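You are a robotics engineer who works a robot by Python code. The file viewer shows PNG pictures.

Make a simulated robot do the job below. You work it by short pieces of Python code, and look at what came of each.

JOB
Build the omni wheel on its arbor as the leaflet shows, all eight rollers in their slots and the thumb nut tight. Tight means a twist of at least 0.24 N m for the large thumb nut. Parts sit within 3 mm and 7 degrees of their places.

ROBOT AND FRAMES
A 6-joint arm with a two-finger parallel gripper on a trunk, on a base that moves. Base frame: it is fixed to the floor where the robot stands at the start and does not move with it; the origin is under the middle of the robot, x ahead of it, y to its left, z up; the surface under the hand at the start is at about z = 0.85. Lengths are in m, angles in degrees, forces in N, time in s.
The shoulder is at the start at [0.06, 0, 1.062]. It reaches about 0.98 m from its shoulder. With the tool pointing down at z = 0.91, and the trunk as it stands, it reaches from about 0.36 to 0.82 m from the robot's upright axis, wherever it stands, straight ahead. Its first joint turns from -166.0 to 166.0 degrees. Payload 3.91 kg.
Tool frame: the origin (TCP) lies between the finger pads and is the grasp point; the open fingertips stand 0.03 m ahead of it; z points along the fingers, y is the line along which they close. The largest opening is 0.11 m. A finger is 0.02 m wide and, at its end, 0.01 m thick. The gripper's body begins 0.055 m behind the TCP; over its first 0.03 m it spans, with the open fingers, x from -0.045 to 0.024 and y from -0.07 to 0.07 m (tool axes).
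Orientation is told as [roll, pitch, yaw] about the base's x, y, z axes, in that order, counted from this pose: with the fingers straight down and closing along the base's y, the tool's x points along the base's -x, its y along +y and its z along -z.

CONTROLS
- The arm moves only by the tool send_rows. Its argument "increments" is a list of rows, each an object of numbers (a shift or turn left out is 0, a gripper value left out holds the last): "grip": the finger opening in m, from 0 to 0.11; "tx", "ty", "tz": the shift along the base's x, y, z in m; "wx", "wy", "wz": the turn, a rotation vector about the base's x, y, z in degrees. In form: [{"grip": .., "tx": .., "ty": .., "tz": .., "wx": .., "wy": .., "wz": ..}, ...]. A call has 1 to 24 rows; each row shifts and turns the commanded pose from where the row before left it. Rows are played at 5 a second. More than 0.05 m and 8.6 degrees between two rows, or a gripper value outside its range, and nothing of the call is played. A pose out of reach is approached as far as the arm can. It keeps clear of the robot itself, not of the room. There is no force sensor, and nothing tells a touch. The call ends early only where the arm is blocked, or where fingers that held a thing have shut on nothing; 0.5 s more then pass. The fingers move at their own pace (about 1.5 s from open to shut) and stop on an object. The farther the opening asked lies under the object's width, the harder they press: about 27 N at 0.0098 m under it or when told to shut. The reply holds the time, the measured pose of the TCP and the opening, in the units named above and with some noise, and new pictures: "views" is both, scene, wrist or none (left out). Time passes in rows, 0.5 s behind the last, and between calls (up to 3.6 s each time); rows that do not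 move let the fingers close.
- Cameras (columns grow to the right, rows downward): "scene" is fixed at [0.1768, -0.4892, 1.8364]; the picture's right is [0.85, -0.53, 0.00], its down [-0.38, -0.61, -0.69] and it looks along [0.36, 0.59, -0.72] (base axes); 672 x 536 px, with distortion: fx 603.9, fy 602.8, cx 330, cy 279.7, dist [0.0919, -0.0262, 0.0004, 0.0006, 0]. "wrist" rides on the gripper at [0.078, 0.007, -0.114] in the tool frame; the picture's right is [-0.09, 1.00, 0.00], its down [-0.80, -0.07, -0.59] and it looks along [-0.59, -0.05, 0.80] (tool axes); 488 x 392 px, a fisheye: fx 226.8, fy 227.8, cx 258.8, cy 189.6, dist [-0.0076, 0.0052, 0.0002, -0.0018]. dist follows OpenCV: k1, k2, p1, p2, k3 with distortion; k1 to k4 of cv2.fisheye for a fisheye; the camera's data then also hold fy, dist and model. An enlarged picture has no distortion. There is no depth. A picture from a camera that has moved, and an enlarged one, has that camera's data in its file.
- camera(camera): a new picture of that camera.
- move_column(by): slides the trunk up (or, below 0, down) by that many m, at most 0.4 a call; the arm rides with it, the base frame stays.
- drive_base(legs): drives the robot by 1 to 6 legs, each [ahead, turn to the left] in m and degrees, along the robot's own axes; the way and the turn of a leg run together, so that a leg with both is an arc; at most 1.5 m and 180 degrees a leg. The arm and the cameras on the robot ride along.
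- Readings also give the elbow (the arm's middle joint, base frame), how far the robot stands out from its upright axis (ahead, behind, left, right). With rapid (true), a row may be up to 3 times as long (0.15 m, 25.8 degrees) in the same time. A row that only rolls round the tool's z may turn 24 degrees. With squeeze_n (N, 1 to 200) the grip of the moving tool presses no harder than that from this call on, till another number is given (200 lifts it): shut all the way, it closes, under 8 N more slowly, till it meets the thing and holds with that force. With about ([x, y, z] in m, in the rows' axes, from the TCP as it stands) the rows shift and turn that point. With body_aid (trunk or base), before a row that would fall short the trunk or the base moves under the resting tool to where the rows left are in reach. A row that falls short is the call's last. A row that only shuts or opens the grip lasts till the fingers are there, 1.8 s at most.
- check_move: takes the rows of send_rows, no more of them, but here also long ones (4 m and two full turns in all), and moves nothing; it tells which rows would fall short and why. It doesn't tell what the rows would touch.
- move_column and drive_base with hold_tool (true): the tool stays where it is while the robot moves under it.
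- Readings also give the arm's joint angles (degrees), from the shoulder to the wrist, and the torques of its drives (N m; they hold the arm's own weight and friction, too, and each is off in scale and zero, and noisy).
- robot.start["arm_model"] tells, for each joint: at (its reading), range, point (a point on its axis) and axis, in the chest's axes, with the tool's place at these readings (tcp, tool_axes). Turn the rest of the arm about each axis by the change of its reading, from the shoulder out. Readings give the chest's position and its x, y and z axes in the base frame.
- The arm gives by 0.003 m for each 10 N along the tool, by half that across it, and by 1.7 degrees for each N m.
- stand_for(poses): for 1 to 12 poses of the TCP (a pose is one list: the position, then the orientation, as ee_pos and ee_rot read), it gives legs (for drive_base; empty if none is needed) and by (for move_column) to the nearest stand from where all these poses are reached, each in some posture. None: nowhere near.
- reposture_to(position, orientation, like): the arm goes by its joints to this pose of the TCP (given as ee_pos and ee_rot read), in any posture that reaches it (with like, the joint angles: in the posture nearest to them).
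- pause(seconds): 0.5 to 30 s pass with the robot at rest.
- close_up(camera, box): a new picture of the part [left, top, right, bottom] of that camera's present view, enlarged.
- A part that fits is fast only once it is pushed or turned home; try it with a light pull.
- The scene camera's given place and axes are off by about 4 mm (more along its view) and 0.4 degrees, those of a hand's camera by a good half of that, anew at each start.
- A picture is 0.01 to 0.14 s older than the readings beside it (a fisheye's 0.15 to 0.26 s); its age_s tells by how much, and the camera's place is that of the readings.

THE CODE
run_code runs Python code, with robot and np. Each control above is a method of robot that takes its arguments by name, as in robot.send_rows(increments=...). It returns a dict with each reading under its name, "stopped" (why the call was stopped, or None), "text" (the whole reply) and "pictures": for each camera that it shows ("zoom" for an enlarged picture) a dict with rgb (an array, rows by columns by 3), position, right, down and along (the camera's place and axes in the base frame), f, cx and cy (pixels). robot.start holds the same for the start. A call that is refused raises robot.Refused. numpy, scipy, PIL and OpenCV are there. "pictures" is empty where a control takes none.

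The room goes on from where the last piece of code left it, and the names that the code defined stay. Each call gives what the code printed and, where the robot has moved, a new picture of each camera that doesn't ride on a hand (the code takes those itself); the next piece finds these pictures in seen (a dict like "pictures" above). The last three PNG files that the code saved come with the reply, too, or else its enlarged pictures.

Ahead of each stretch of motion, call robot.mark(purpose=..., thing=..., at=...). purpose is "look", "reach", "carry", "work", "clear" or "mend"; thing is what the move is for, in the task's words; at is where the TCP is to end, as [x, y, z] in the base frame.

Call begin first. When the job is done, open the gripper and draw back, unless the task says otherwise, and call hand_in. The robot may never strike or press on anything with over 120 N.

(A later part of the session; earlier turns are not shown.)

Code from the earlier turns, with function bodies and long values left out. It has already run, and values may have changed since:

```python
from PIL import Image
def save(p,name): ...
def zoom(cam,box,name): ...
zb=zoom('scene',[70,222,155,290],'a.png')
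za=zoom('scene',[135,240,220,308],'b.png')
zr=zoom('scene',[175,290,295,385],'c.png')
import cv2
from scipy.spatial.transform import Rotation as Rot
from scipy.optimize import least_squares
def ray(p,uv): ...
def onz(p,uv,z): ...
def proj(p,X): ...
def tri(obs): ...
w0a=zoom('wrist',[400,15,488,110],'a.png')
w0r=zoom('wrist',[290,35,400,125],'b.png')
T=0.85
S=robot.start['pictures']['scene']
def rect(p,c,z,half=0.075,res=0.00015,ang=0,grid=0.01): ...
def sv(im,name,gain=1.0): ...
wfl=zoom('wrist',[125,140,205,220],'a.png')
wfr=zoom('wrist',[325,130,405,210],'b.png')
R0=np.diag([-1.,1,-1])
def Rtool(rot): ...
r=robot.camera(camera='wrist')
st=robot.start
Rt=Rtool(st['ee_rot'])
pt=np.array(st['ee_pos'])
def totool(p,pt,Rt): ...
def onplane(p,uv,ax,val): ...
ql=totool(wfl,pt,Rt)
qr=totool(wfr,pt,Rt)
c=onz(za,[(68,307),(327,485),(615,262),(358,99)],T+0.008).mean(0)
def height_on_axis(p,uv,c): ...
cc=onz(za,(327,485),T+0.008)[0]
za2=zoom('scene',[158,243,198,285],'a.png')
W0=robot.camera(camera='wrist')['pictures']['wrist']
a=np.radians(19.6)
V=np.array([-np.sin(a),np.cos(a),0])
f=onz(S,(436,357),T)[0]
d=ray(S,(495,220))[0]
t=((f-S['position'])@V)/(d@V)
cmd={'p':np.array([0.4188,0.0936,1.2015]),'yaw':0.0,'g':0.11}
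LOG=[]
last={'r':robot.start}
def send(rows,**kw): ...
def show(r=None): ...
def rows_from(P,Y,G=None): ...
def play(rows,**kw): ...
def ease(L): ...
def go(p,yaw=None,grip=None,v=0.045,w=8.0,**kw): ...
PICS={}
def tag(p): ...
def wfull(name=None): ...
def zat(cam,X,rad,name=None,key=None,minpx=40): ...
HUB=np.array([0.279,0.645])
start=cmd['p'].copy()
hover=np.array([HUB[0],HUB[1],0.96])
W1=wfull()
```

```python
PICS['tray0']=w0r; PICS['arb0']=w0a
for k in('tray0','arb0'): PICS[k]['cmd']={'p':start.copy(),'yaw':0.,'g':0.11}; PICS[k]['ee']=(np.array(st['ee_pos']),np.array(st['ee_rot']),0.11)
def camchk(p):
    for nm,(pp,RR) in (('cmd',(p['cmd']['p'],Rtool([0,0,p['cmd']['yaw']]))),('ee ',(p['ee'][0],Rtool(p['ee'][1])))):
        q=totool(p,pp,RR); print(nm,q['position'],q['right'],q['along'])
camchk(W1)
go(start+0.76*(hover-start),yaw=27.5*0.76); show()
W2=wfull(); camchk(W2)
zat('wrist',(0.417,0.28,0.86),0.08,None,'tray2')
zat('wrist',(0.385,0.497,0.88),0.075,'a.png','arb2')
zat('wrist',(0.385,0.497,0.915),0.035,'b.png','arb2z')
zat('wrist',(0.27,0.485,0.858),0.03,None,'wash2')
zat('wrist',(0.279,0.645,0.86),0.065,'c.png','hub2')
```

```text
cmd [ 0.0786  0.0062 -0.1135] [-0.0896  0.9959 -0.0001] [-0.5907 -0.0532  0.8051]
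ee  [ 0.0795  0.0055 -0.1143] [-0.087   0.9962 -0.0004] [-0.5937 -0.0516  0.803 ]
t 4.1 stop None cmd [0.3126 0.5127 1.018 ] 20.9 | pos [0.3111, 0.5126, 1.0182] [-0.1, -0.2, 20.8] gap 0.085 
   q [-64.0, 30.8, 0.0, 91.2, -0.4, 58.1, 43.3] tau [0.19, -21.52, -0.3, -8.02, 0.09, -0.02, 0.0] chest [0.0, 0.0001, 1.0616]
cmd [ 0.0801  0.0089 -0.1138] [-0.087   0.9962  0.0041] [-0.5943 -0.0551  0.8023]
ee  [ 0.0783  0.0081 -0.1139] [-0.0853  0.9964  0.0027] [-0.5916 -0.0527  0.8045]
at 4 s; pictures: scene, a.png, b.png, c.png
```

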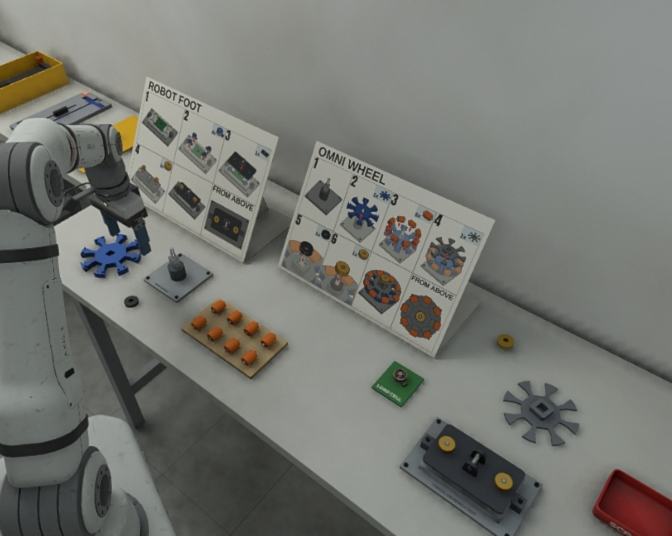

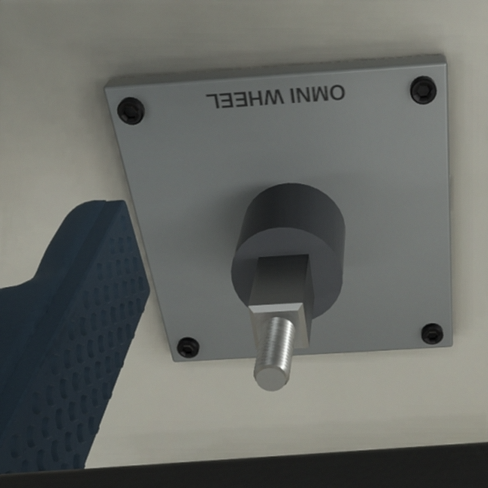

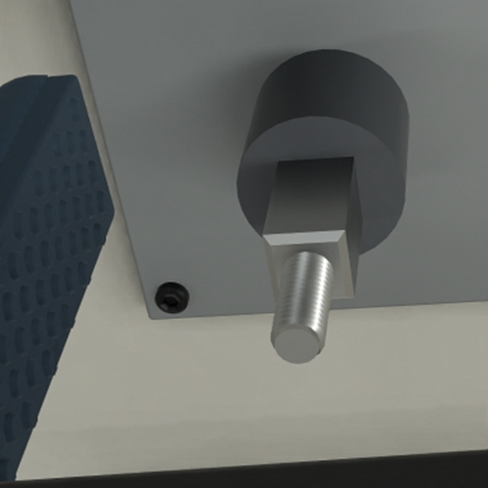

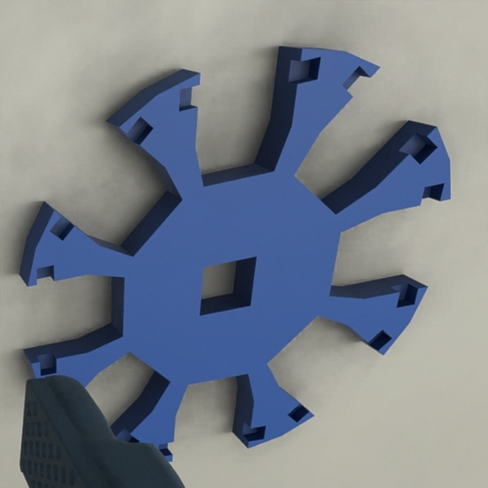

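```python
for k in ('tray2','arb2','arb2z','hub2'): print(PICS[k]['position'],PICS[k]['along'],PICS[k]['age_s'])
print(onz(PICS['hub2'],[(203,267),(256,257),(250,305),(200,315)],0.864))
go(hover,yaw=27.5); show()
W3=wfull('c.png'); camchk(W3)
zat('wrist',(0.279,0.645,0.86),0.07,'a.png','hub3')
zat('wrist',(0.385,0.497,0.88),0.065,'b.png','arb3')
for k in ('hub3','arb3'): print(PICS[k]['position'],PICS[k]['along'],PICS[k]['age_s'])
```

```text
[0.2346 0.4924 1.1318] [ 0.5749  0.1605 -0.8023] 0.213
[0.2346 0.4924 1.1318] [ 0.5749  0.1605 -0.8023] 0.213
[0.2346 0.4924 1.1318] [ 0.5749  0.1605 -0.8023] 0.213
[0.2346 0.4924 1.1318] [ 0.5749  0.1605 -0.8023] 0.213
[[0.2725 0.6406 0.864 ]
 [0.2648 0.6556 0.864 ]
 [0.2793 0.6634 0.864 ]
 [0.2871 0.6488 0.864 ]]
t 5.6 stop None cmd [0.279 0.645 0.96 ] 27.5 | pos [0.2785, 0.6456, 0.9599] [-0.1, -0.1, 27.3] gap 0.085 
   q [-71.4, 50.2, 0.0, 65.1, -0.2, 64.7, 44.3] tau [0.47, -27.5, -0.49, -8.31, 0.16, -0.04, 0.03] chest [0.0, 0.0002, 1.0616]
cmd [ 0.078   0.0085 -0.1118] [-0.0941  0.9955  0.0038] [-0.5923 -0.059   0.8036]
ee  [ 0.0777  0.0072 -0.112 ] [-0.0906  0.9959  0.0022] [-0.5911 -0.0556  0.8047]
[0.2059 0.6165 1.0718] [ 0.5526  0.2211 -0.8036] 0.21
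[0.2059 0.6165 1.0718] [ 0.5526  0.2211 -0.8036] 0.21
at 6 s; pictures: scene, c.png, a.png, b.png
```

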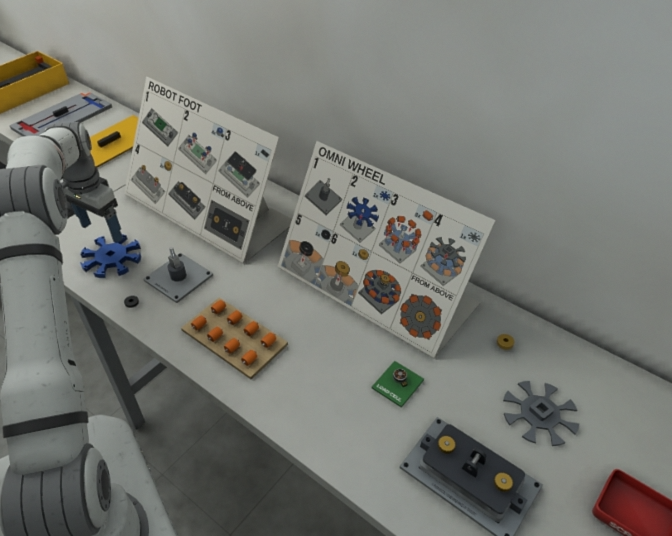

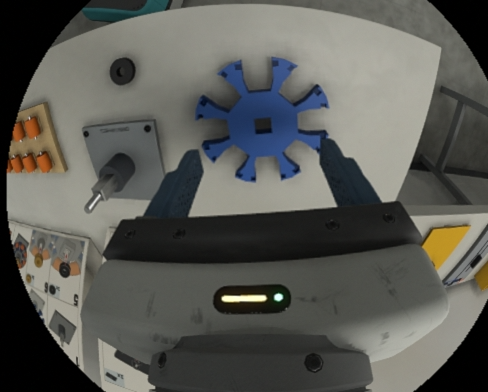

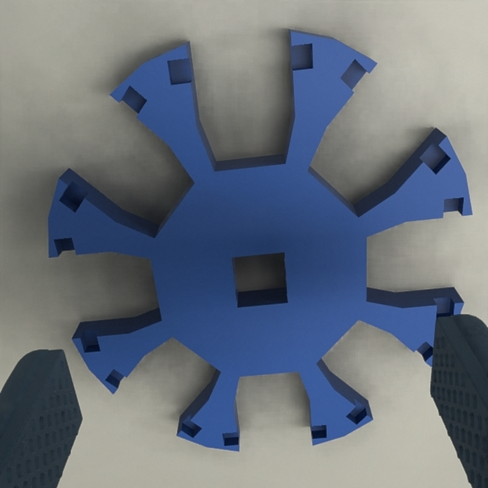

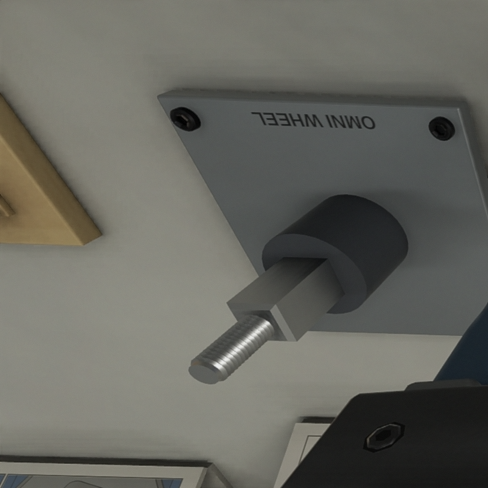

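```python
PICS['fl0']=wfl; PICS['fr0']=wfr
def wz(box,name=None,key=None,gain=1.0,up=1):
    p=tag(robot.close_up(camera='wrist',box=box)['pictures']['zoom'])
    if name: sv(cv2.resize(p['rgb'],None,fx=up,fy=up,interpolation=cv2.INTER_CUBIC),name,gain)
    if key: PICS[key]=p
    return p
p=wz([165,140,220,195],'a.png','fl3',1.8,2); print(p['f'],p['cx'],p['cy'])
p=wz([305,130,360,185],'b.png','fr3',1.8,2); print(p['f'],p['cx'],p['cy'])
PICS['sf3']=zoom('scene',[65,190,145,270],'c.png')
```

```text
1778.4 795.4 431.0
1713.6 -354.8 508.6
at 6 s; pictures: a.png, b.png, c.png
```

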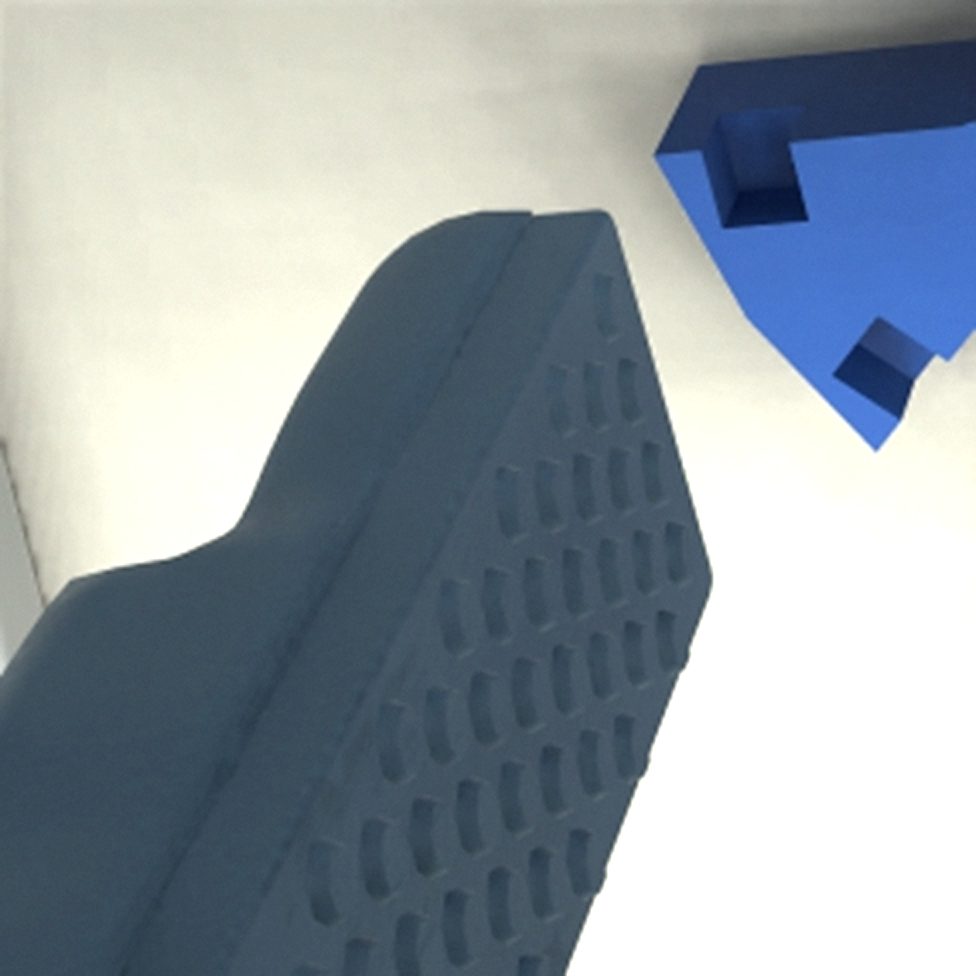

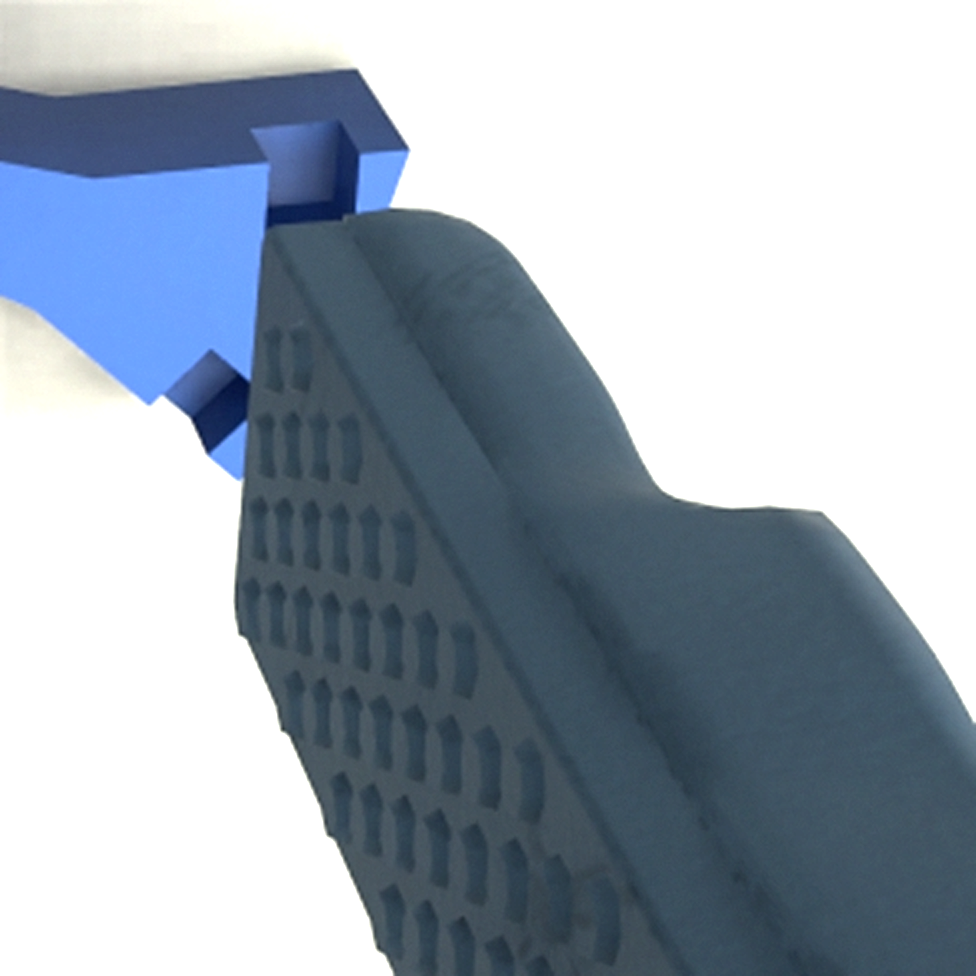

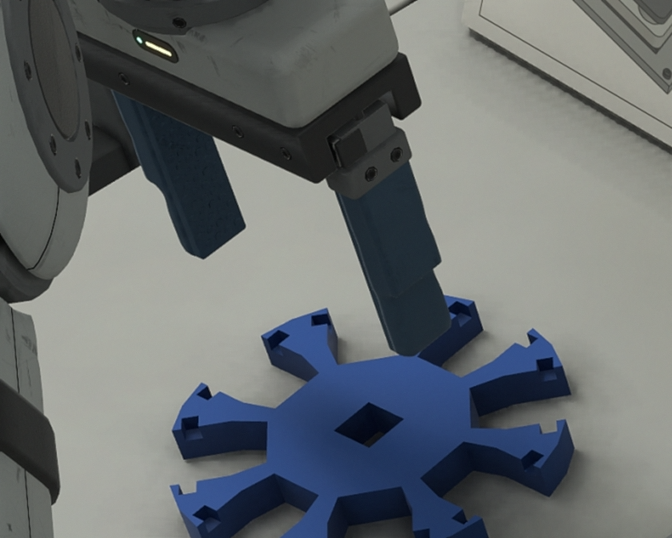

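```python
from scipy.ndimage import map_coordinates, gaussian_filter
def rz(a):
    a=np.radians(a); return np.array([[np.cos(a),-np.sin(a),0],[np.sin(a),np.cos(a),0],[0,0,1]])
HS=np.array([8.25,33.8,10.5,46,13.8,56.8,62.3,19.3,65.3,67.3])
def hub_poly(s):
    h,r0,w0,r1,w1,s0,s1,ws,r2,rt=np.array(s)*1e-3
    half=[(r0,w0),(r1,w1),(s0,w1),(s0,ws),(s1,ws),(s1,w1),(r2,w1)]
    one=[(x,-y) for x,y in half[::-1]]+half+[(rt*np.cos(np.pi/8),rt*np.sin(np.pi/8))]
    one=np.c_[np.array(one),np.zeros(len(one))]
    out=np.vstack([one@rz(45*k).T for k in range(8)])
    hole=np.array([(h,h,0),(h,-h,0),(-h,-h,0),(-h,h,0)])
    return [out,hole]
def poly_samples(polys,ref,step=0.002):
    P=[];D=[]
    for po,pr in zip(polys,ref):
        for i in range(len(po)):
            a,b=po[i],po[(i+1)%len(po)]; L=np.linalg.norm(pr[i]-pr[(i+1)%len(po)]); n=max(1,int(L/step))
            for t in (np.arange(n)+1)/(n+1): P.append(a+t*(b-a)); D.append((b-a)/np.linalg.norm(b-a))
    return np.array(P),np.array(D)
def find_edges(p,X,D,rng=4,thr=3,chan=None):
    uv=proj(p,X); t=proj(p,X+D*1e-4)-uv; t/=np.linalg.norm(t,axis=1,keepdims=True); n=np.c_[-t[:,1],t[:,0]]
    s=np.arange(-rng,rng+0.01,0.25); im=p['rgb'].astype(float) if chan is None else chan(p['rgb'].astype(float))[...,None]
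    g=0
    for c in range(im.shape[2]):
        I=gaussian_filter(im[...,c],0.7); pr=0
        for o in(-1.5,0,1.5):
            q=uv[:,None]+s[None,:,None]*n[:,None]+o*t[:,None]
            pr=pr+(map_coordinates(I,[q[...,1]+0.5*n[:,None,1],q[...,0]+0.5*n[:,None,0]],order=1,mode='nearest')-map_coordinates(I,[q[...,1]-0.5*n[:,None,1],q[...,0]-0.5*n[:,None,0]],order=1,mode='nearest'))/3
        g=g+pr**2
    g=np.sqrt(g); wgt=np.exp(-0.5*(s/(rng*0.8))**2)
    pk=np.zeros_like(g,bool); pk[:,1:-1]=(g[:,1:-1]>=g[:,:-2])&(g[:,1:-1]>=g[:,2:])
    sc=np.where(pk,np.sqrt(g)*wgt,0); i=sc.argmax(1); ar=np.arange(len(i))
    H,Wd=im.shape[:2]
    ok=(g[ar,i]>thr)&pk[ar,i]&(uv[:,0]>3)&(uv[:,0]<Wd-4)&(uv[:,1]>3)&(uv[:,1]<H-4)
    return uv+s[i][:,None]*n,n,ok
def pose_apply(x,P): return P@(Rot.from_euler('xyz',[x[3],x[4],x[5]],degrees=True).as_matrix()).T+x[:3]
def fit_poly(p,polyf,shape,x0,free=(0,1,2,3,4,5),fit_shape=False,rngs=(8,5,3,2),mask=None):
    x=np.array(x0,float); shape=np.array(shape,float); ref=polyf(shape); free=list(free); sc=np.array([1e-3]*3+[1]*3)
    sh0=shape.copy()
    for rng in rngs:
        P,D=poly_samples(polyf(shape),ref); X=pose_apply(x,P); DD=pose_apply(x,D)-x[:3]
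        e,n,ok=find_edges(p,X,DD,rng)
        if mask is not None: ok&=mask(P,e)
        def res(v):
            y=x.copy(); y[free]+=v[:len(free)]*sc[free]; Q=P; ex=[]
            if fit_shape: Q,_=poly_samples(polyf(shape+v[len(free):]),ref); ex=(shape+v[len(free):]-sh0)*0.3
            return np.r_[((proj(p,pose_apply(y,Q))-e)*n).sum(1)[ok],ex]
        o=least_squares(res,np.zeros(len(free)+(len(shape) if fit_shape else 0)),loss='cauchy',f_scale=max(0.4,rng/5))
        x[free]+=o.x[:len(free)]*sc[free]
        if fit_shape: shape=shape+o.x[len(free):]
    return x,shape,(int(ok.sum()),len(ok),float(np.median(np.abs(o.fun))),int((np.abs(o.fun)<0.6).sum()))
def draw(p,polys,name,up=2,gain=1.3,col=(255,255,0),closed=True):
    im=np.clip(cv2.resize(p['rgb'],None,fx=up,fy=up,interpolation=cv2.INTER_CUBIC)*gain,0,255).astype(np.uint8)
    for po in polys:
        uv=(proj(p,po)+0.5)*up-0.5
        if len(uv)==1: cv2.drawMarker(im,tuple(int(round(v)) for v in uv[0]),(255,0,0),cv2.MARKER_CROSS,14,1)
        else: cv2.polylines(im,[np.round(uv*16).astype(np.int32)],closed,col,1,cv2.LINE_AA,4)
    Image.fromarray(im).save(name)
PICS['zb']=zb; PICS['za']=za; PICS['zr']=zr; PICS['za2']=za2
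HF={}
for k,uv,nm in (('hub3',(260,281),'a.png'),('hub2',(227,286.5),'b.png'),('zb',(317,247),'c.png')):
    p=PICS[k]; c=onz(p,uv,0.863)[0]
    x,sh,info=fit_poly(p,hub_poly,HS,[*c,0,0,27.5],fit_shape=(k=='hub3'))
    if k=='hub3': HS=sh
    HF[k]=x; print(k,x,sh,info); draw(p,[pose_apply(x,q) for q in hub_poly(sh)],nm)
```

```text
hub3 [ 0.2766  0.6489  0.8643  0.1917 -0.1108 27.9217] [ 8.2649 33.7612 10.3875 45.6847 13.8426 56.6867 62.3035 19.2833 65.4646 67.4695] (488, 496, 0.01747572591453691, 494)
hub2 [ 0.2754  0.6499  0.8675  0.288  -0.2242 28.0808] [ 8.2649 33.7612 10.3875 45.6847 13.8426 56.6867 62.3035 19.2833 65.4646 67.4695] (466, 496, 0.01260081823685789, 456)
zb [ 0.2831  0.6356  0.8641 -0.1747  0.1443 27.4441] [ 8.2649 33.7612 10.3875 45.6847 13.8426 56.6867 62.3035 19.2833 65.4646 67.4695] (496, 496, 0.005373687637536634, 493)
at 6 s; pictures: a.png, b.png, c.png
```

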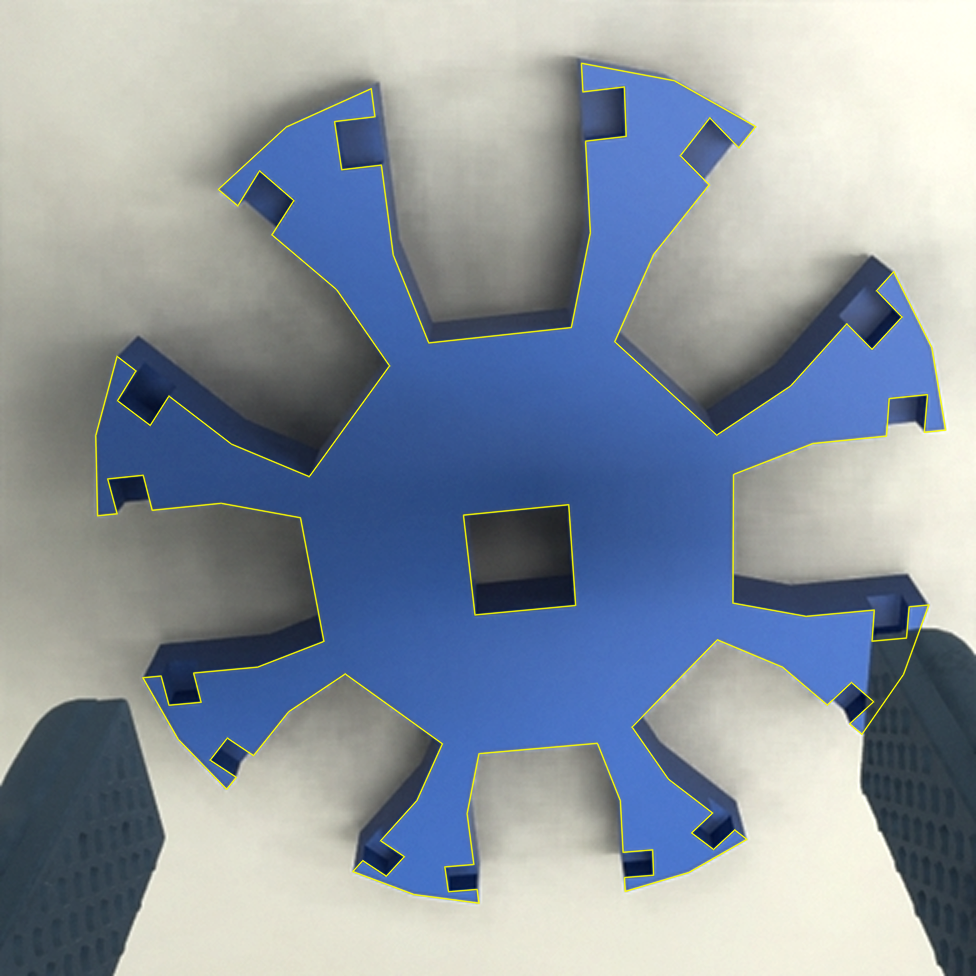

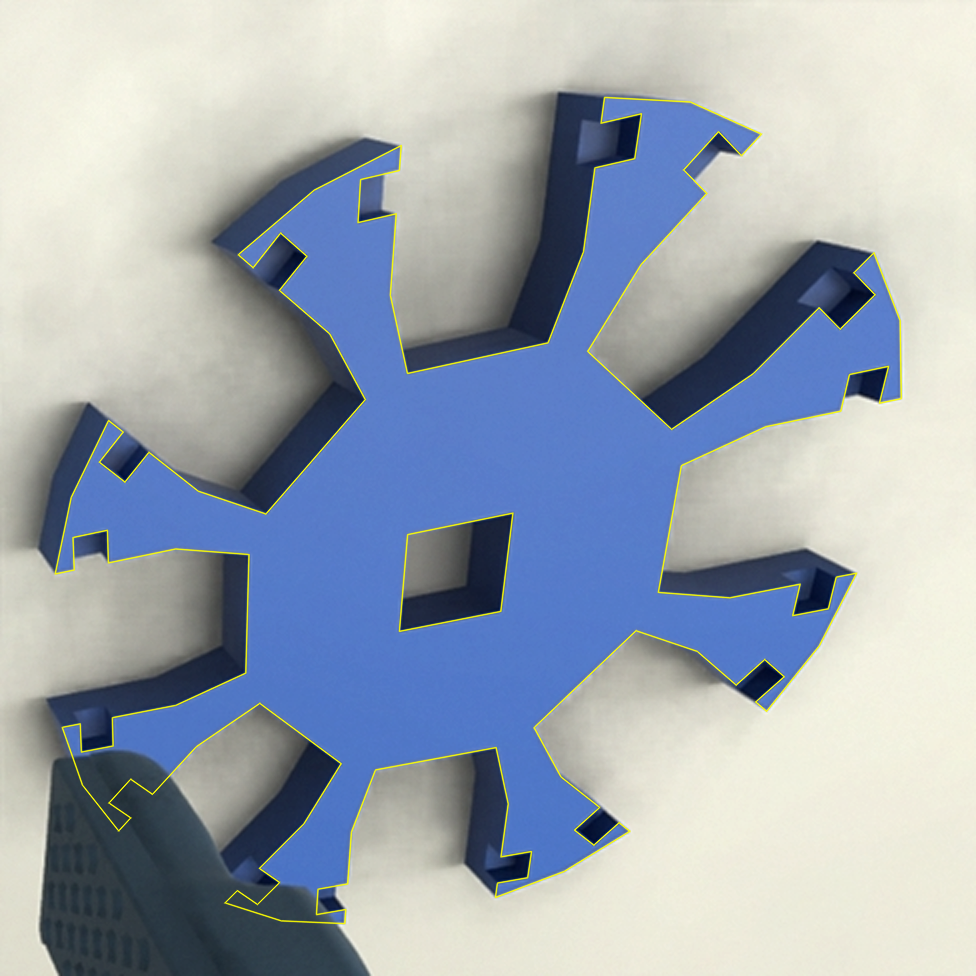

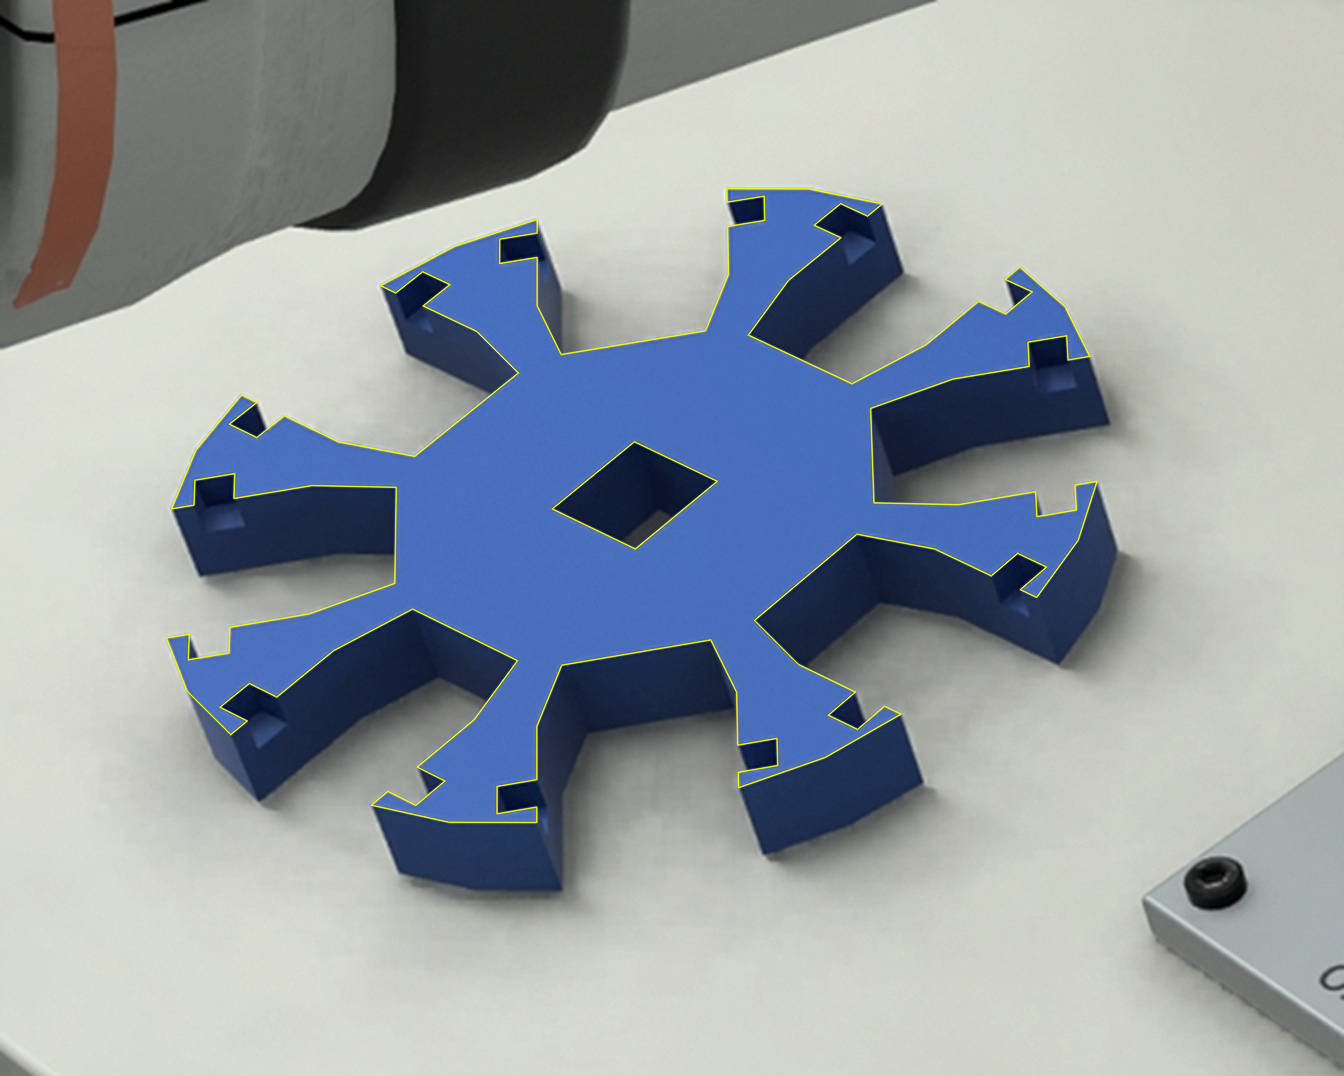

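```python
def nrm(p,uv): return (np.atleast_2d(np.array(uv,float))-[p['cx'],p['cy']])/p['f']
def camR(p):
    M=np.c_[p['right'],p['down'],p['along']]; u,_,vt=np.linalg.svd(M); return u@vt
HE_t0=np.array([0.0783,0.0072,-0.1137])
HE_R0=Rot.from_matrix([Rtool(p['ee'][1]).T@camR(p) for p in (PICS['arb0'],W1,W2,W3)]).mean().as_matrix()
print(HE_R0.T)
def toolprior(p):
    Rc=camR(p)@HE_R0.T; pc=p['position']-Rc@HE_t0
    Re=Rtool(p['ee'][1]); Rk=Rtool([0,0,p['cmd']['yaw']])
    return (pc+p['ee'][0]+p['cmd']['p'])/3, Rot.from_matrix([Rc,Re,Rk]).mean().as_matrix()
VIEW={0:toolprior(PICS['arb0']),1:toolprior(W1),2:toolprior(W2),3:toolprior(W3)}
OBS=[] # (view, kind, id, normalised, sigma)
def add(view,key,kind,idn,uv,sig=1.0): OBS.append((view,kind,idn,nrm(PICS[key],uv)[0],sig/PICS[key]['f']))
for v,k,d in [(0,'arb0',dict(A=(247,338),B=(154,382),C=(148,458),D=(229,425),top=(265,405))),
              (1,'arb1',dict(A=(352,105),B=(86,171),top=(313,349))),
              (2,'arb2',dict(A=(423,91),B=(131,112),C=(188,349),D=(432,335),top=(271,377))),
              (2,'arb2z',dict(top=(296,344),C=(172,301))),
              (3,'arb3',dict(A=(440,130),B=(181,119),top=(204,374))),
              ('s','za',dict(A=(103,295),B=(325,447),C=(574,257),D=(353,117))),('s','za2',dict(top=(248,65))),
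              (0,'tray0',dict(t1=(386,102),t2=(393,308),t3=(81,441),t4=(32,282))),
              (1,'tray1',dict(t1=(446,118),t2=(481,336),t4=(48,222))),
              ('s','zr',dict(t1=(34,216),t2=(247,42),t3=(631,298),t4=(425,492)))]:
    for n_,uv in d.items(): add(v,k,'pt',n_,uv,2.0 if n_[0]=='t' and n_!='top' else 1.2)
hubpts=np.array([(0.06*np.cos(t),0.06*np.sin(t),0) for t in np.arange(8)*np.pi/4])
def addhub(v,k,x,kind='hub0'):
    for q in hubpts: add(v,k,kind,q,proj(PICS[k],pose_apply(x,q[None]))[0],0.25)
for v,k in ((3,'hub3'),(2,'hub2'),('s','zb')): addhub(v,k,HF[k])
h2=lambda a:(np.array(a)+0.5)/2-0.5
add(3,'fl3','fin',(1,-0.0425),h2((612,208)),2); add(3,'fl3','fin',(-1,-0.0425),h2((714,582)),3)
add(3,'fr3','fin',(1,0.0425),h2((267,224)),2); add(3,'fr3','fin',(-1,0.0425),h2((233,612)),3)
add(0,'fl0','fin',(1,-0.055),(365,104),2); add(0,'fl0','fin',(-1,-0.055),(403,217),3)
add(0,'fr0','fin',(1,0.055),(68,108),2); add(0,'fr0','fin',(-1,0.055),(53,222),3)
add('s','sf3','sfin',(1,0.0425,3),(203,260),2); add('s','sf3','sfin',(-1,0.0425,3),(246,229),2)
S0=(np.array(zb['position']),camR(zb))
PT0=dict(A=(0.322,0.532,0.861),B=(0.354,0.443,0.861),C=(0.442,0.476,0.861),D=(0.41,0.565,0.861),top=(0.383,0.503,0.944),t1=(0.33,0.358,0.858),t2=(0.4335,0.397,0.858),t3=(0.5,0.208,0.858),t4=(0.399,0.171,0.858))
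HUB0={'hub0':np.array([0.2766,0.649,0.864,28.])}
def BA(verbose=True):
    names=[('he',6),('sc',6),('fin',3),('scale',1),('f',2)]+[(('v',v),6) for v in VIEW]+[(('p',k),3) for k in PT0]+[(k,4) for k in HUB0]
    idx={};n=0
    for k,m in names: idx[k]=slice(n,n+m); n+=m
    def unpack(x):
        o={}
        d=lambda v:Rot.from_rotvec(v,degrees=True).as_matrix()
        h=x[idx['he']]; o['he']=(HE_t0+h[:3]*1e-3,d(h[3:])@HE_R0)
        h=x[idx['sc']]; o['cam']={'s':(S0[0]+h[:3]*1e-3,d(h[3:])@S0[1])}; o['tool']={}
        for v,(p,R) in VIEW.items():
            h=x[idx[('v',v)]]; p=p+h[:3]*1e-3; R=d(h[3:])@R; o['tool'][v]=(p,R); o['cam'][v]=(p+R@o['he'][0],R@o['he'][1])
        o['pt']={k:np.array(PT0[k])+x[idx[('p',k)]]*1e-3 for k in PT0}
        for k in HUB0: o[k]=HUB0[k]+x[idx[k]]*[1e-3,1e-3,1e-3,1]
        o['fin']=np.array([0.0098,0,0.03])+x[idx['fin']]*1e-3; o['scale']=1+x[idx['scale']][0]*0.01; o['f']=1+x[idx['f']]*0.01
        return o
    def res(x):
        o=unpack(x); r=[]
        for v,kind,idn,nn,sg in OBS:
            if kind=='pt': X=o['pt'][idn]
            elif kind in HUB0: X=o[kind][:3]+rz(o[kind][3])@idn*o['scale']
            else:
                f=o['fin']; p,R=o['tool'][v if kind=='fin' else idn[2]]; X=p+R@np.array([idn[0]*f[0],idn[1]+np.sign(idn[1])*f[1],f[2]])
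            c,R=o['cam'][v]; Y=R.T@(X-c); r+=list((Y[:2]/Y[2]*o['f'][int(v=='s')]-nn)/sg)
        r+=list(x[idx['he']]/[2.3,2.3,2.3,.23,.23,.23])+list(x[idx['sc']]/[5,5,5,.4,.4,.4])+list(x[idx['fin']]/[.5,.2,.3])+list(x[idx['f']]/0.3)
        for v in VIEW: r+=list(x[idx[('v',v)]]/[.5,.5,.5,.1,.1,.1])
        return np.array(r)
    s=least_squares(res,np.zeros(n),loss='soft_l1',f_scale=2); o=unpack(s.x); sd=np.sqrt(np.diag(np.linalg.inv(s.jac.T@s.jac)))
    if verbose:
        print('cost',s.cost,len(s.fun),n)
        for k,_ in names: print(k,s.x[idx[k]].round(2),'+-',sd[idx[k]].round(2))
        print(o['pt']); print({k:o[k] for k in HUB0})
        rr=res(s.x)
        for i,ob in enumerate(OBS):
            if np.abs(rr[2*i:2*i+2]).max()>2: print('res',ob[:3],rr[2*i:2*i+2])
    return o
CAL=BA()
```

```text
[[-0.088   0.9961  0.0021]
 [-0.801  -0.0695 -0.5946]
 [-0.5921 -0.054   0.804 ]]
cost 19.24487082620129 177 73
he [-3.72 -0.37  1.43  0.18  0.14  0.23] +- [0.47 0.31 0.78 0.09 0.09 0.09]
sc [ 2.    0.33  1.04  0.24 -0.07  0.33] +- [2.03 2.77 2.43 0.06 0.05 0.1 ]
fin [-0.13  0.53 -0.02] +- [0.12 0.24 0.3 ]
scale [0.79] +- [0.22]
f [-0.11 -0.01] +- [0.2  0.26]
('v', 0) [ 0.13  0.15  0.14  0.09 -0.01 -0.04] +- [0.47 0.48 0.49 0.08 0.09 0.08]
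('v', 1) [-0.42  0.13 -0.14  0.01  0.05  0.03] +- [0.44 0.44 0.47 0.08 0.09 0.09]
('v', 2) [ 0.13 -0.49 -0.19 -0.24 -0.03  0.02] +- [0.35 0.38 0.37 0.09 0.08 0.07]
('v', 3) [ 0.11  0.16  0.19  0.01 -0.02 -0.04] +- [0.39 0.43 0.38 0.08 0.08 0.07]
('p', 'A') [ 4.39  1.17 -1.91] +- [0.55 0.48 1.  ]
('p', 'B') [ 4.45  1.82 -1.88] +- [0.58 0.5  0.97]
('p', 'C') [ 4.99  1.12 -2.03] +- [0.71 0.57 1.02]
('p', 'D') [ 4.82  0.19 -2.14] +- [0.7  0.73 1.15]
('p', 'top') [ 3.59  2.11 -1.74] +- [0.56 0.44 0.86]
('p', 't1') [ 4.57 -0.33 -1.02] +- [0.76 1.13 2.03]
('p', 't2') [ 3.7  -2.06  0.5 ] +- [1.03 1.48 2.29]
('p', 't3') [ 3.36 -1.78  1.12] +- [1.69 2.2  3.92]
('p', 't4') [ 3.12 -0.89  0.08] +- [0.93 0.91 1.68]
hub0 [ 3.83  0.36 -1.4  -0.2 ] +- [0.52 0.49 0.9  0.09]
{'A': array([0.3264, 0.5332, 0.8591]), 'B': array([0.3585, 0.4448, 0.8591]), 'C': array([0.447 , 0.4771, 0.859 ]), 'D': array([0.4148, 0.5652, 0.8589]), 'top': array([0.3866, 0.5051, 0.9423]), 't1': array([0.3346, 0.3577, 0.857 ]), 't2': array([0.4372, 0.3949, 0.8585]), 't3': array([0.5034, 0.2062, 0.8591]), 't4': array([0.4021, 0.1701, 0.8581])}
{'hub0': array([ 0.2804,  0.6494,  0.8626, 27.7984])}
at 6 s; pictures: none, as the robot has not moved
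```

```python
HSs=HS*60/((HS[5]+HS[6])/2); print(HSs)
def setcam(p,c,R):
    q=dict(p); q['position']=c; q['right'],q['down'],q['along']=R.T; return q
def calw(p,tool=None):
    tp,tR=tool or toolprior(p); q=setcam(p,tp+tR@CAL['he'][0],tR@CAL['he'][1]); q['tool']=(tp,tR); q['f']=p['f']*CAL['f'][0]; return q
def calc(p): return calw(p,(p['cmd']['p'],Rtool([0,0,p['cmd']['yaw']])))
def cals(p): return setcam(p,*CAL['cam']['s'])
q=cals(zb); zt=CAL['hub0'][2]
for a,b in [((738,787),(765,855)),((901,714),(923,782)),((537,822),(562,890)),((1090,357),(1109,423)),((173,509),(202,576))]:
    t=onz(q,h2(a),zt)[0]; print('thick',zt-height_on_axis(q,h2(b),t)[2])
t=onz(q,h2((1068,360)),zt)[0]; print('slot',zt-height_on_axis(q,h2((1076,387)),t)[2])
q=cals(za2); c=CAL['pt']['top']
print('collar', height_on_axis(q,(306,289),c), 'sq top',height_on_axis(q,(273,174),c))
print(onz(q,[(240,293),(302,334),(371,285)],height_on_axis(q,(306,289),c)[2]))
robot.mark(purpose='reach',thing='blue hub of the omni wheel',at=[0.2804,0.6494,0.883])
go([0.2806,0.6491,0.8835],yaw=27.9,v=0.025); show()
def hubview(c,z,yaw,name=None,key=None,rad=0.07,**kw):
    p=zat('wrist',(c[0],c[1],z),rad,None,key); q=calc(p)
    x,_,info=fit_poly(q,hub_poly,HSs,[c[0],c[1],z,0,0,yaw],rngs=(10,8,5,3,2),**kw)
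    if name: draw(q,[pose_apply(x,k) for k in hub_poly(HSs)],name)
    print('hub (cmd frame)',x,info); return x
x=hubview((0.2804,0.6494),0.8626,27.8,'a.png','hub4')
print('rel',rz(-cmd['yaw'])@(x[:3]-cmd['p']))
```

```text
[ 8.335  34.0477 10.4757 46.0724 13.9601 57.1678 62.8322 19.447  66.0202 68.0421]
thick 0.014062230966947253
thick 0.013844294558853498
thick 0.013853208828334851
thick 0.013422995351538236
thick 0.013797942598821833
slot 0.005477645385706498
collar [0.3867 0.5051 0.889 ] sq top [0.3862 0.5052 0.9169]
[[0.3766 0.5102 0.889 ]
 [0.382  0.495  0.889 ]
 [0.3967 0.5001 0.889 ]]
t 6.8 stop None cmd [0.2806 0.6491 0.8835] 27.9 | pos [0.2808, 0.648, 0.8945] [0.0, -0.3, 27.7] gap 0.085 
   q [-71.3, 55.4, 0.0, 66.0, -0.2, 58.4, 43.7] tau [0.01, -13.19, -0.62, -2.65, 0.17, -0.64, 0.01] chest [-0.0012, -0.0012, 1.0636]
hub (cmd frame) [ 0.2812  0.6497  0.861  -1.3609 -1.4139 28.6079] (71, 496, 0.5991178127095396, 36)
rel [ 0.0009  0.0002 -0.0225]
at 7 s; pictures: scene, a.png
```

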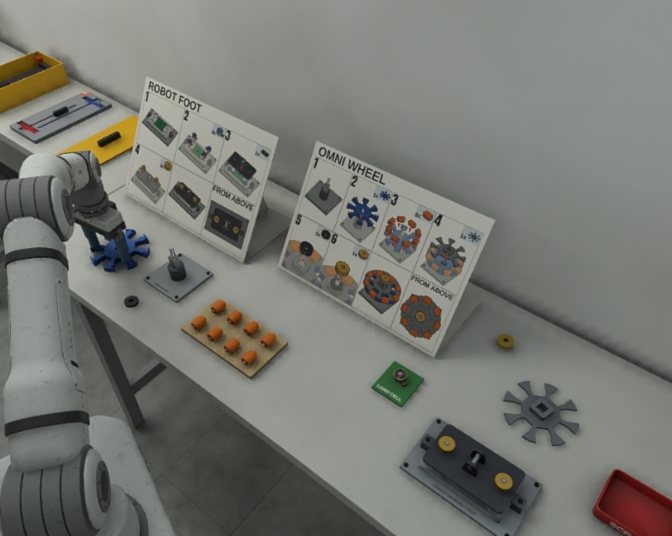

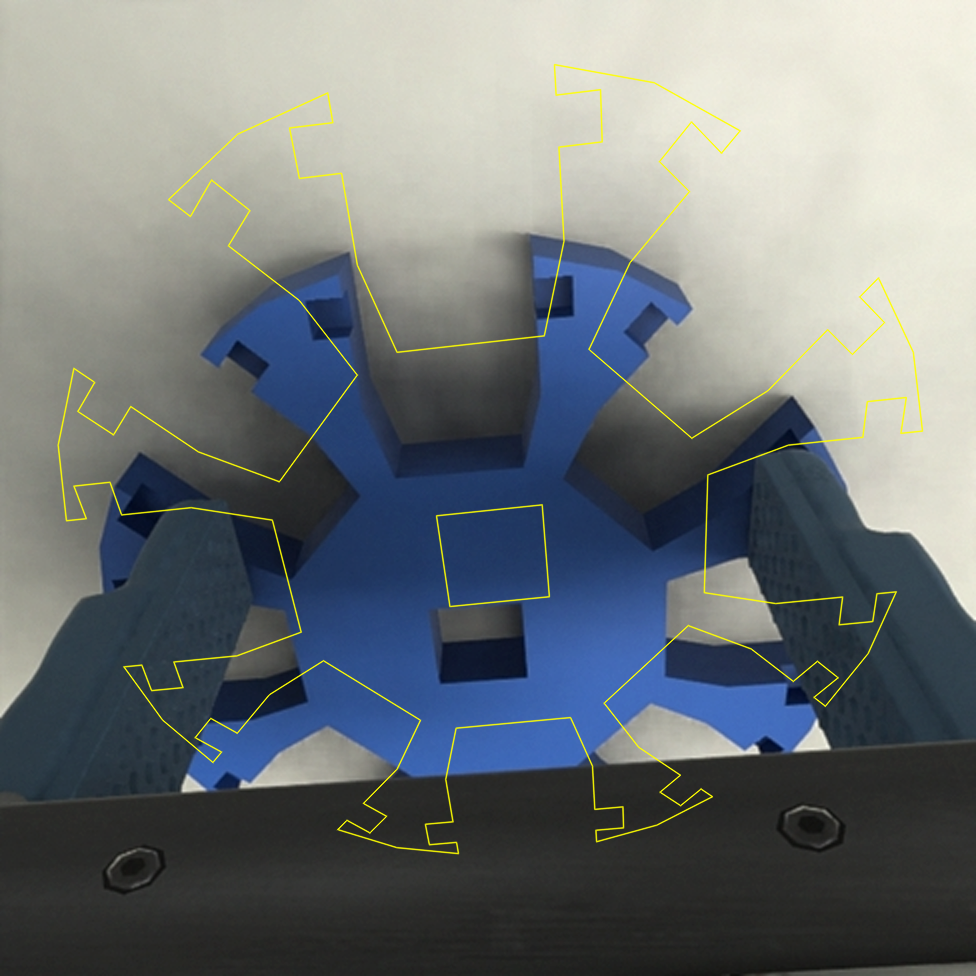

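```python
robot.mark(purpose='mend',thing='blue hub of the omni wheel',at=[0.2806,0.6491,0.91])
go([0.2806,0.6491,0.91],v=0.025); show()
p=zat('wrist',(0.295,0.657,0.8626),0.07,None,'hub5'); q=calw(p); camchk(p)
save(p,'b.png')
PICS['zb5']=zoom('scene',[78,215,163,283],'c.png')
```

```text
t 7.9 stop None cmd [0.2806 0.6491 0.91  ] 27.9 | pos [0.2805, 0.6491, 0.9101] [-0.1, -0.1, 27.7] gap 0.085 
   q [-71.2, 54.0, 0.0, 65.9, -0.2, 60.1, 43.7] tau [-0.42, -27.88, -0.57, -8.19, 0.03, 0.0, 0.07] chest [-0.0002, 0.0007, 1.0623]
cmd [ 0.0787  0.0077 -0.1139] [-0.092   0.9958  0.004 ] [-0.5926 -0.0581  0.8034]
ee  [ 0.0785  0.0072 -0.1139] [-0.0886  0.9961  0.0024] [-0.5914 -0.0546  0.8045]
at 8 s; pictures: scene, b.png, c.png
```

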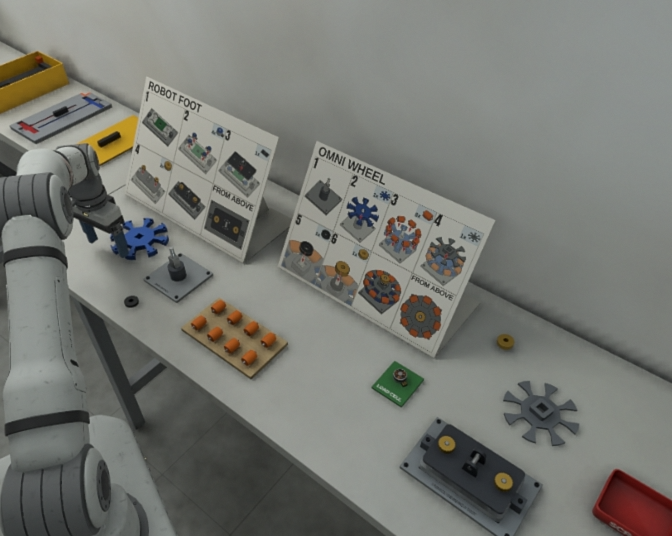

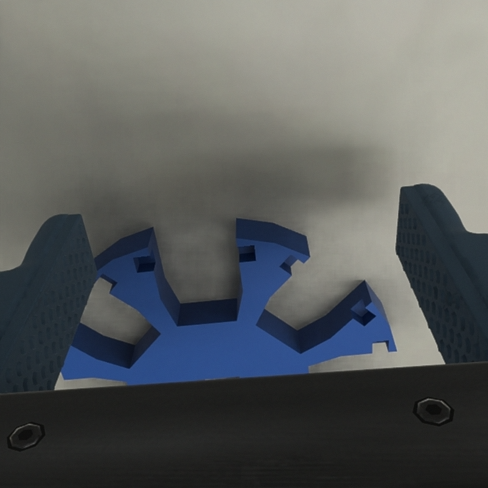

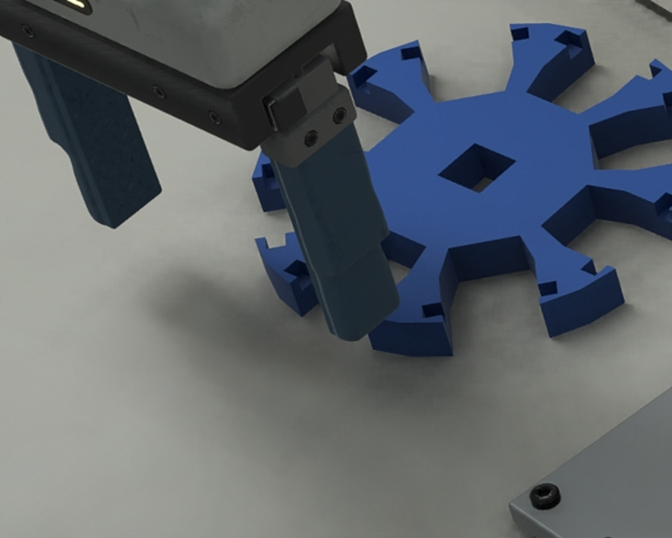

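```python
def schub(c0,yaw,name=None,key=None,free=(0,1,5),**kw):
    p=zat('scene',np.array(c0)+[0.003,-0.013,0],0.09,None,key); q=cals(p)
    x,_,info=fit_poly(q,hub_poly,HSs,[*c0,0,0,yaw],free=free,rngs=(12,10,8,5,3,2),**kw)
    if name: draw(q,[pose_apply(x,k) for k in hub_poly(HSs)],name,up=1.5)
    print('scene hub',x,info); return x
c0=onz(cals(PICS['zb5']),(477,167),0.8626)[0]; print(c0)
x1=schub(c0,27.8,'a.png')
last['r']=robot.pause(seconds=1.0); show()
x2=schub(x1[:3],x1[5],'b.png','zb6')
```

```text
[0.3563 0.6724 0.8626]
scene hub [ 0.3561  0.6722  0.8626  0.      0.     29.1785] (422, 496, 0.24710058540033286, 406)
t 8.9 stop None cmd [0.2806 0.6491 0.91  ] 27.9 | pos [0.2805, 0.6491, 0.9102] [-0.1, -0.1, 27.7] gap 0.085 
   q [-71.2, 54.0, 0.0, 65.9, -0.2, 60.1, 43.7] tau [-0.11, -27.65, -0.4, -8.48, 0.06, -0.02, 0.06] chest [-0.0001, 0.0007, 1.0624]
scene hub [ 0.3561  0.6722  0.8626  0.      0.     29.1789] (419, 496, 0.24472849703122387, 404)
at 9 s; pictures: scene, a.png, b.png
```

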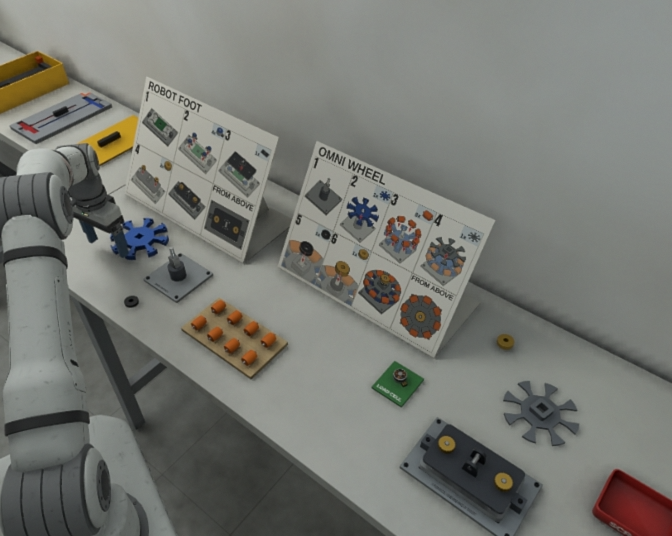

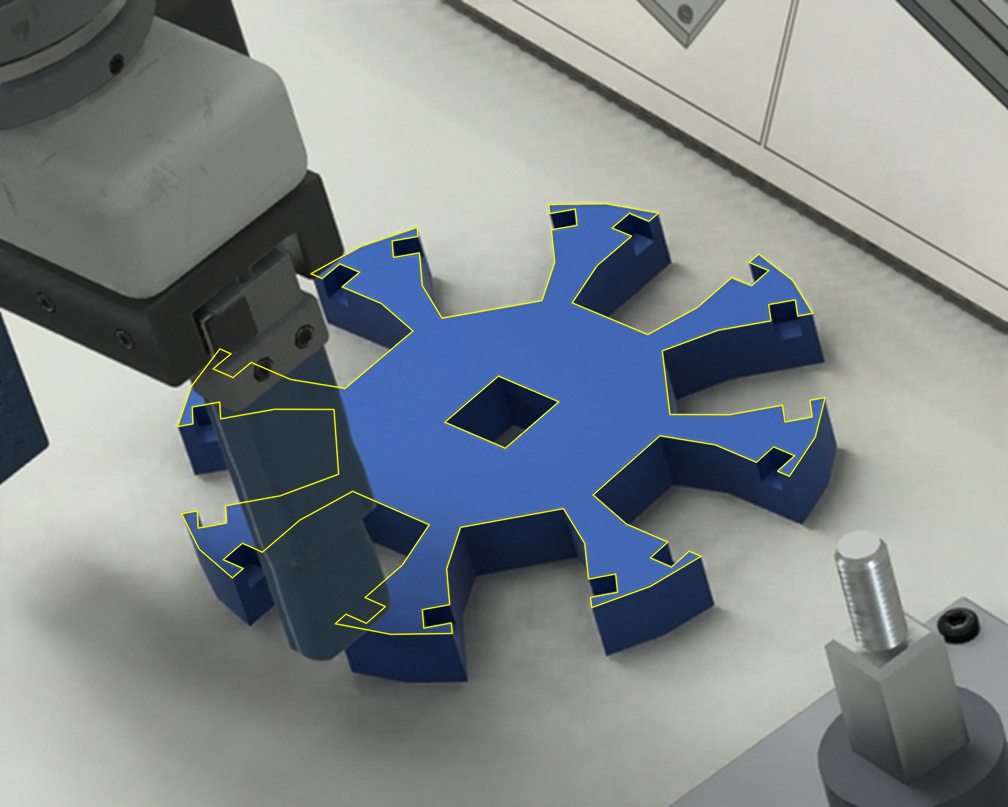

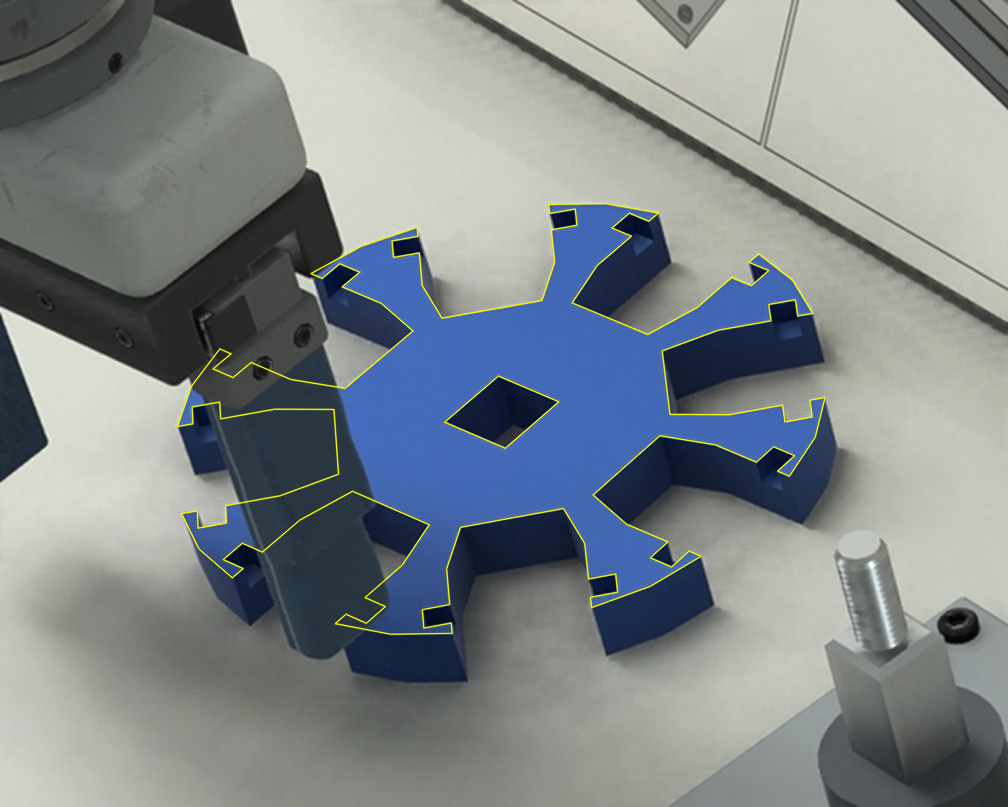

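```python
robot.mark(purpose='reach',thing='blue hub of the omni wheel',at=[0.3561,0.6722,0.883])
go([0.3562,0.6721,0.905],yaw=29.3,v=0.035); show()
x=hubview((0.3561,0.6722),0.8626,29.2,'a.png','hub7')
print('rel',rz(-cmd['yaw'])@(x[:3]-cmd['p']))
x3=schub(x2[:3],x2[5])
```

```text
t 10.1 stop None cmd [0.3562 0.6721 0.905 ] 29.3 | pos [0.3568, 0.672, 0.9055] [-0.1, 0.1, 29.4] gap 0.085 
   q [-66.2, 63.7, 0.0, 46.9, 0.0, 69.6, 36.9] tau [-0.54, -30.53, -0.14, -8.61, -0.07, -0.05, 0.1] chest [-0.0002, 0.0007, 1.0624]
hub (cmd frame) [ 0.3573  0.6721  0.8624  0.0092 -0.1766 29.1046] (445, 496, 0.006623252027097114, 436)
rel [ 0.001  -0.0006 -0.0426]
scene hub [ 0.3561  0.6722  0.8626  0.      0.     29.1818] (410, 496, 0.24134012425478518, 398)
at 10 s; pictures: scene, a.png
```

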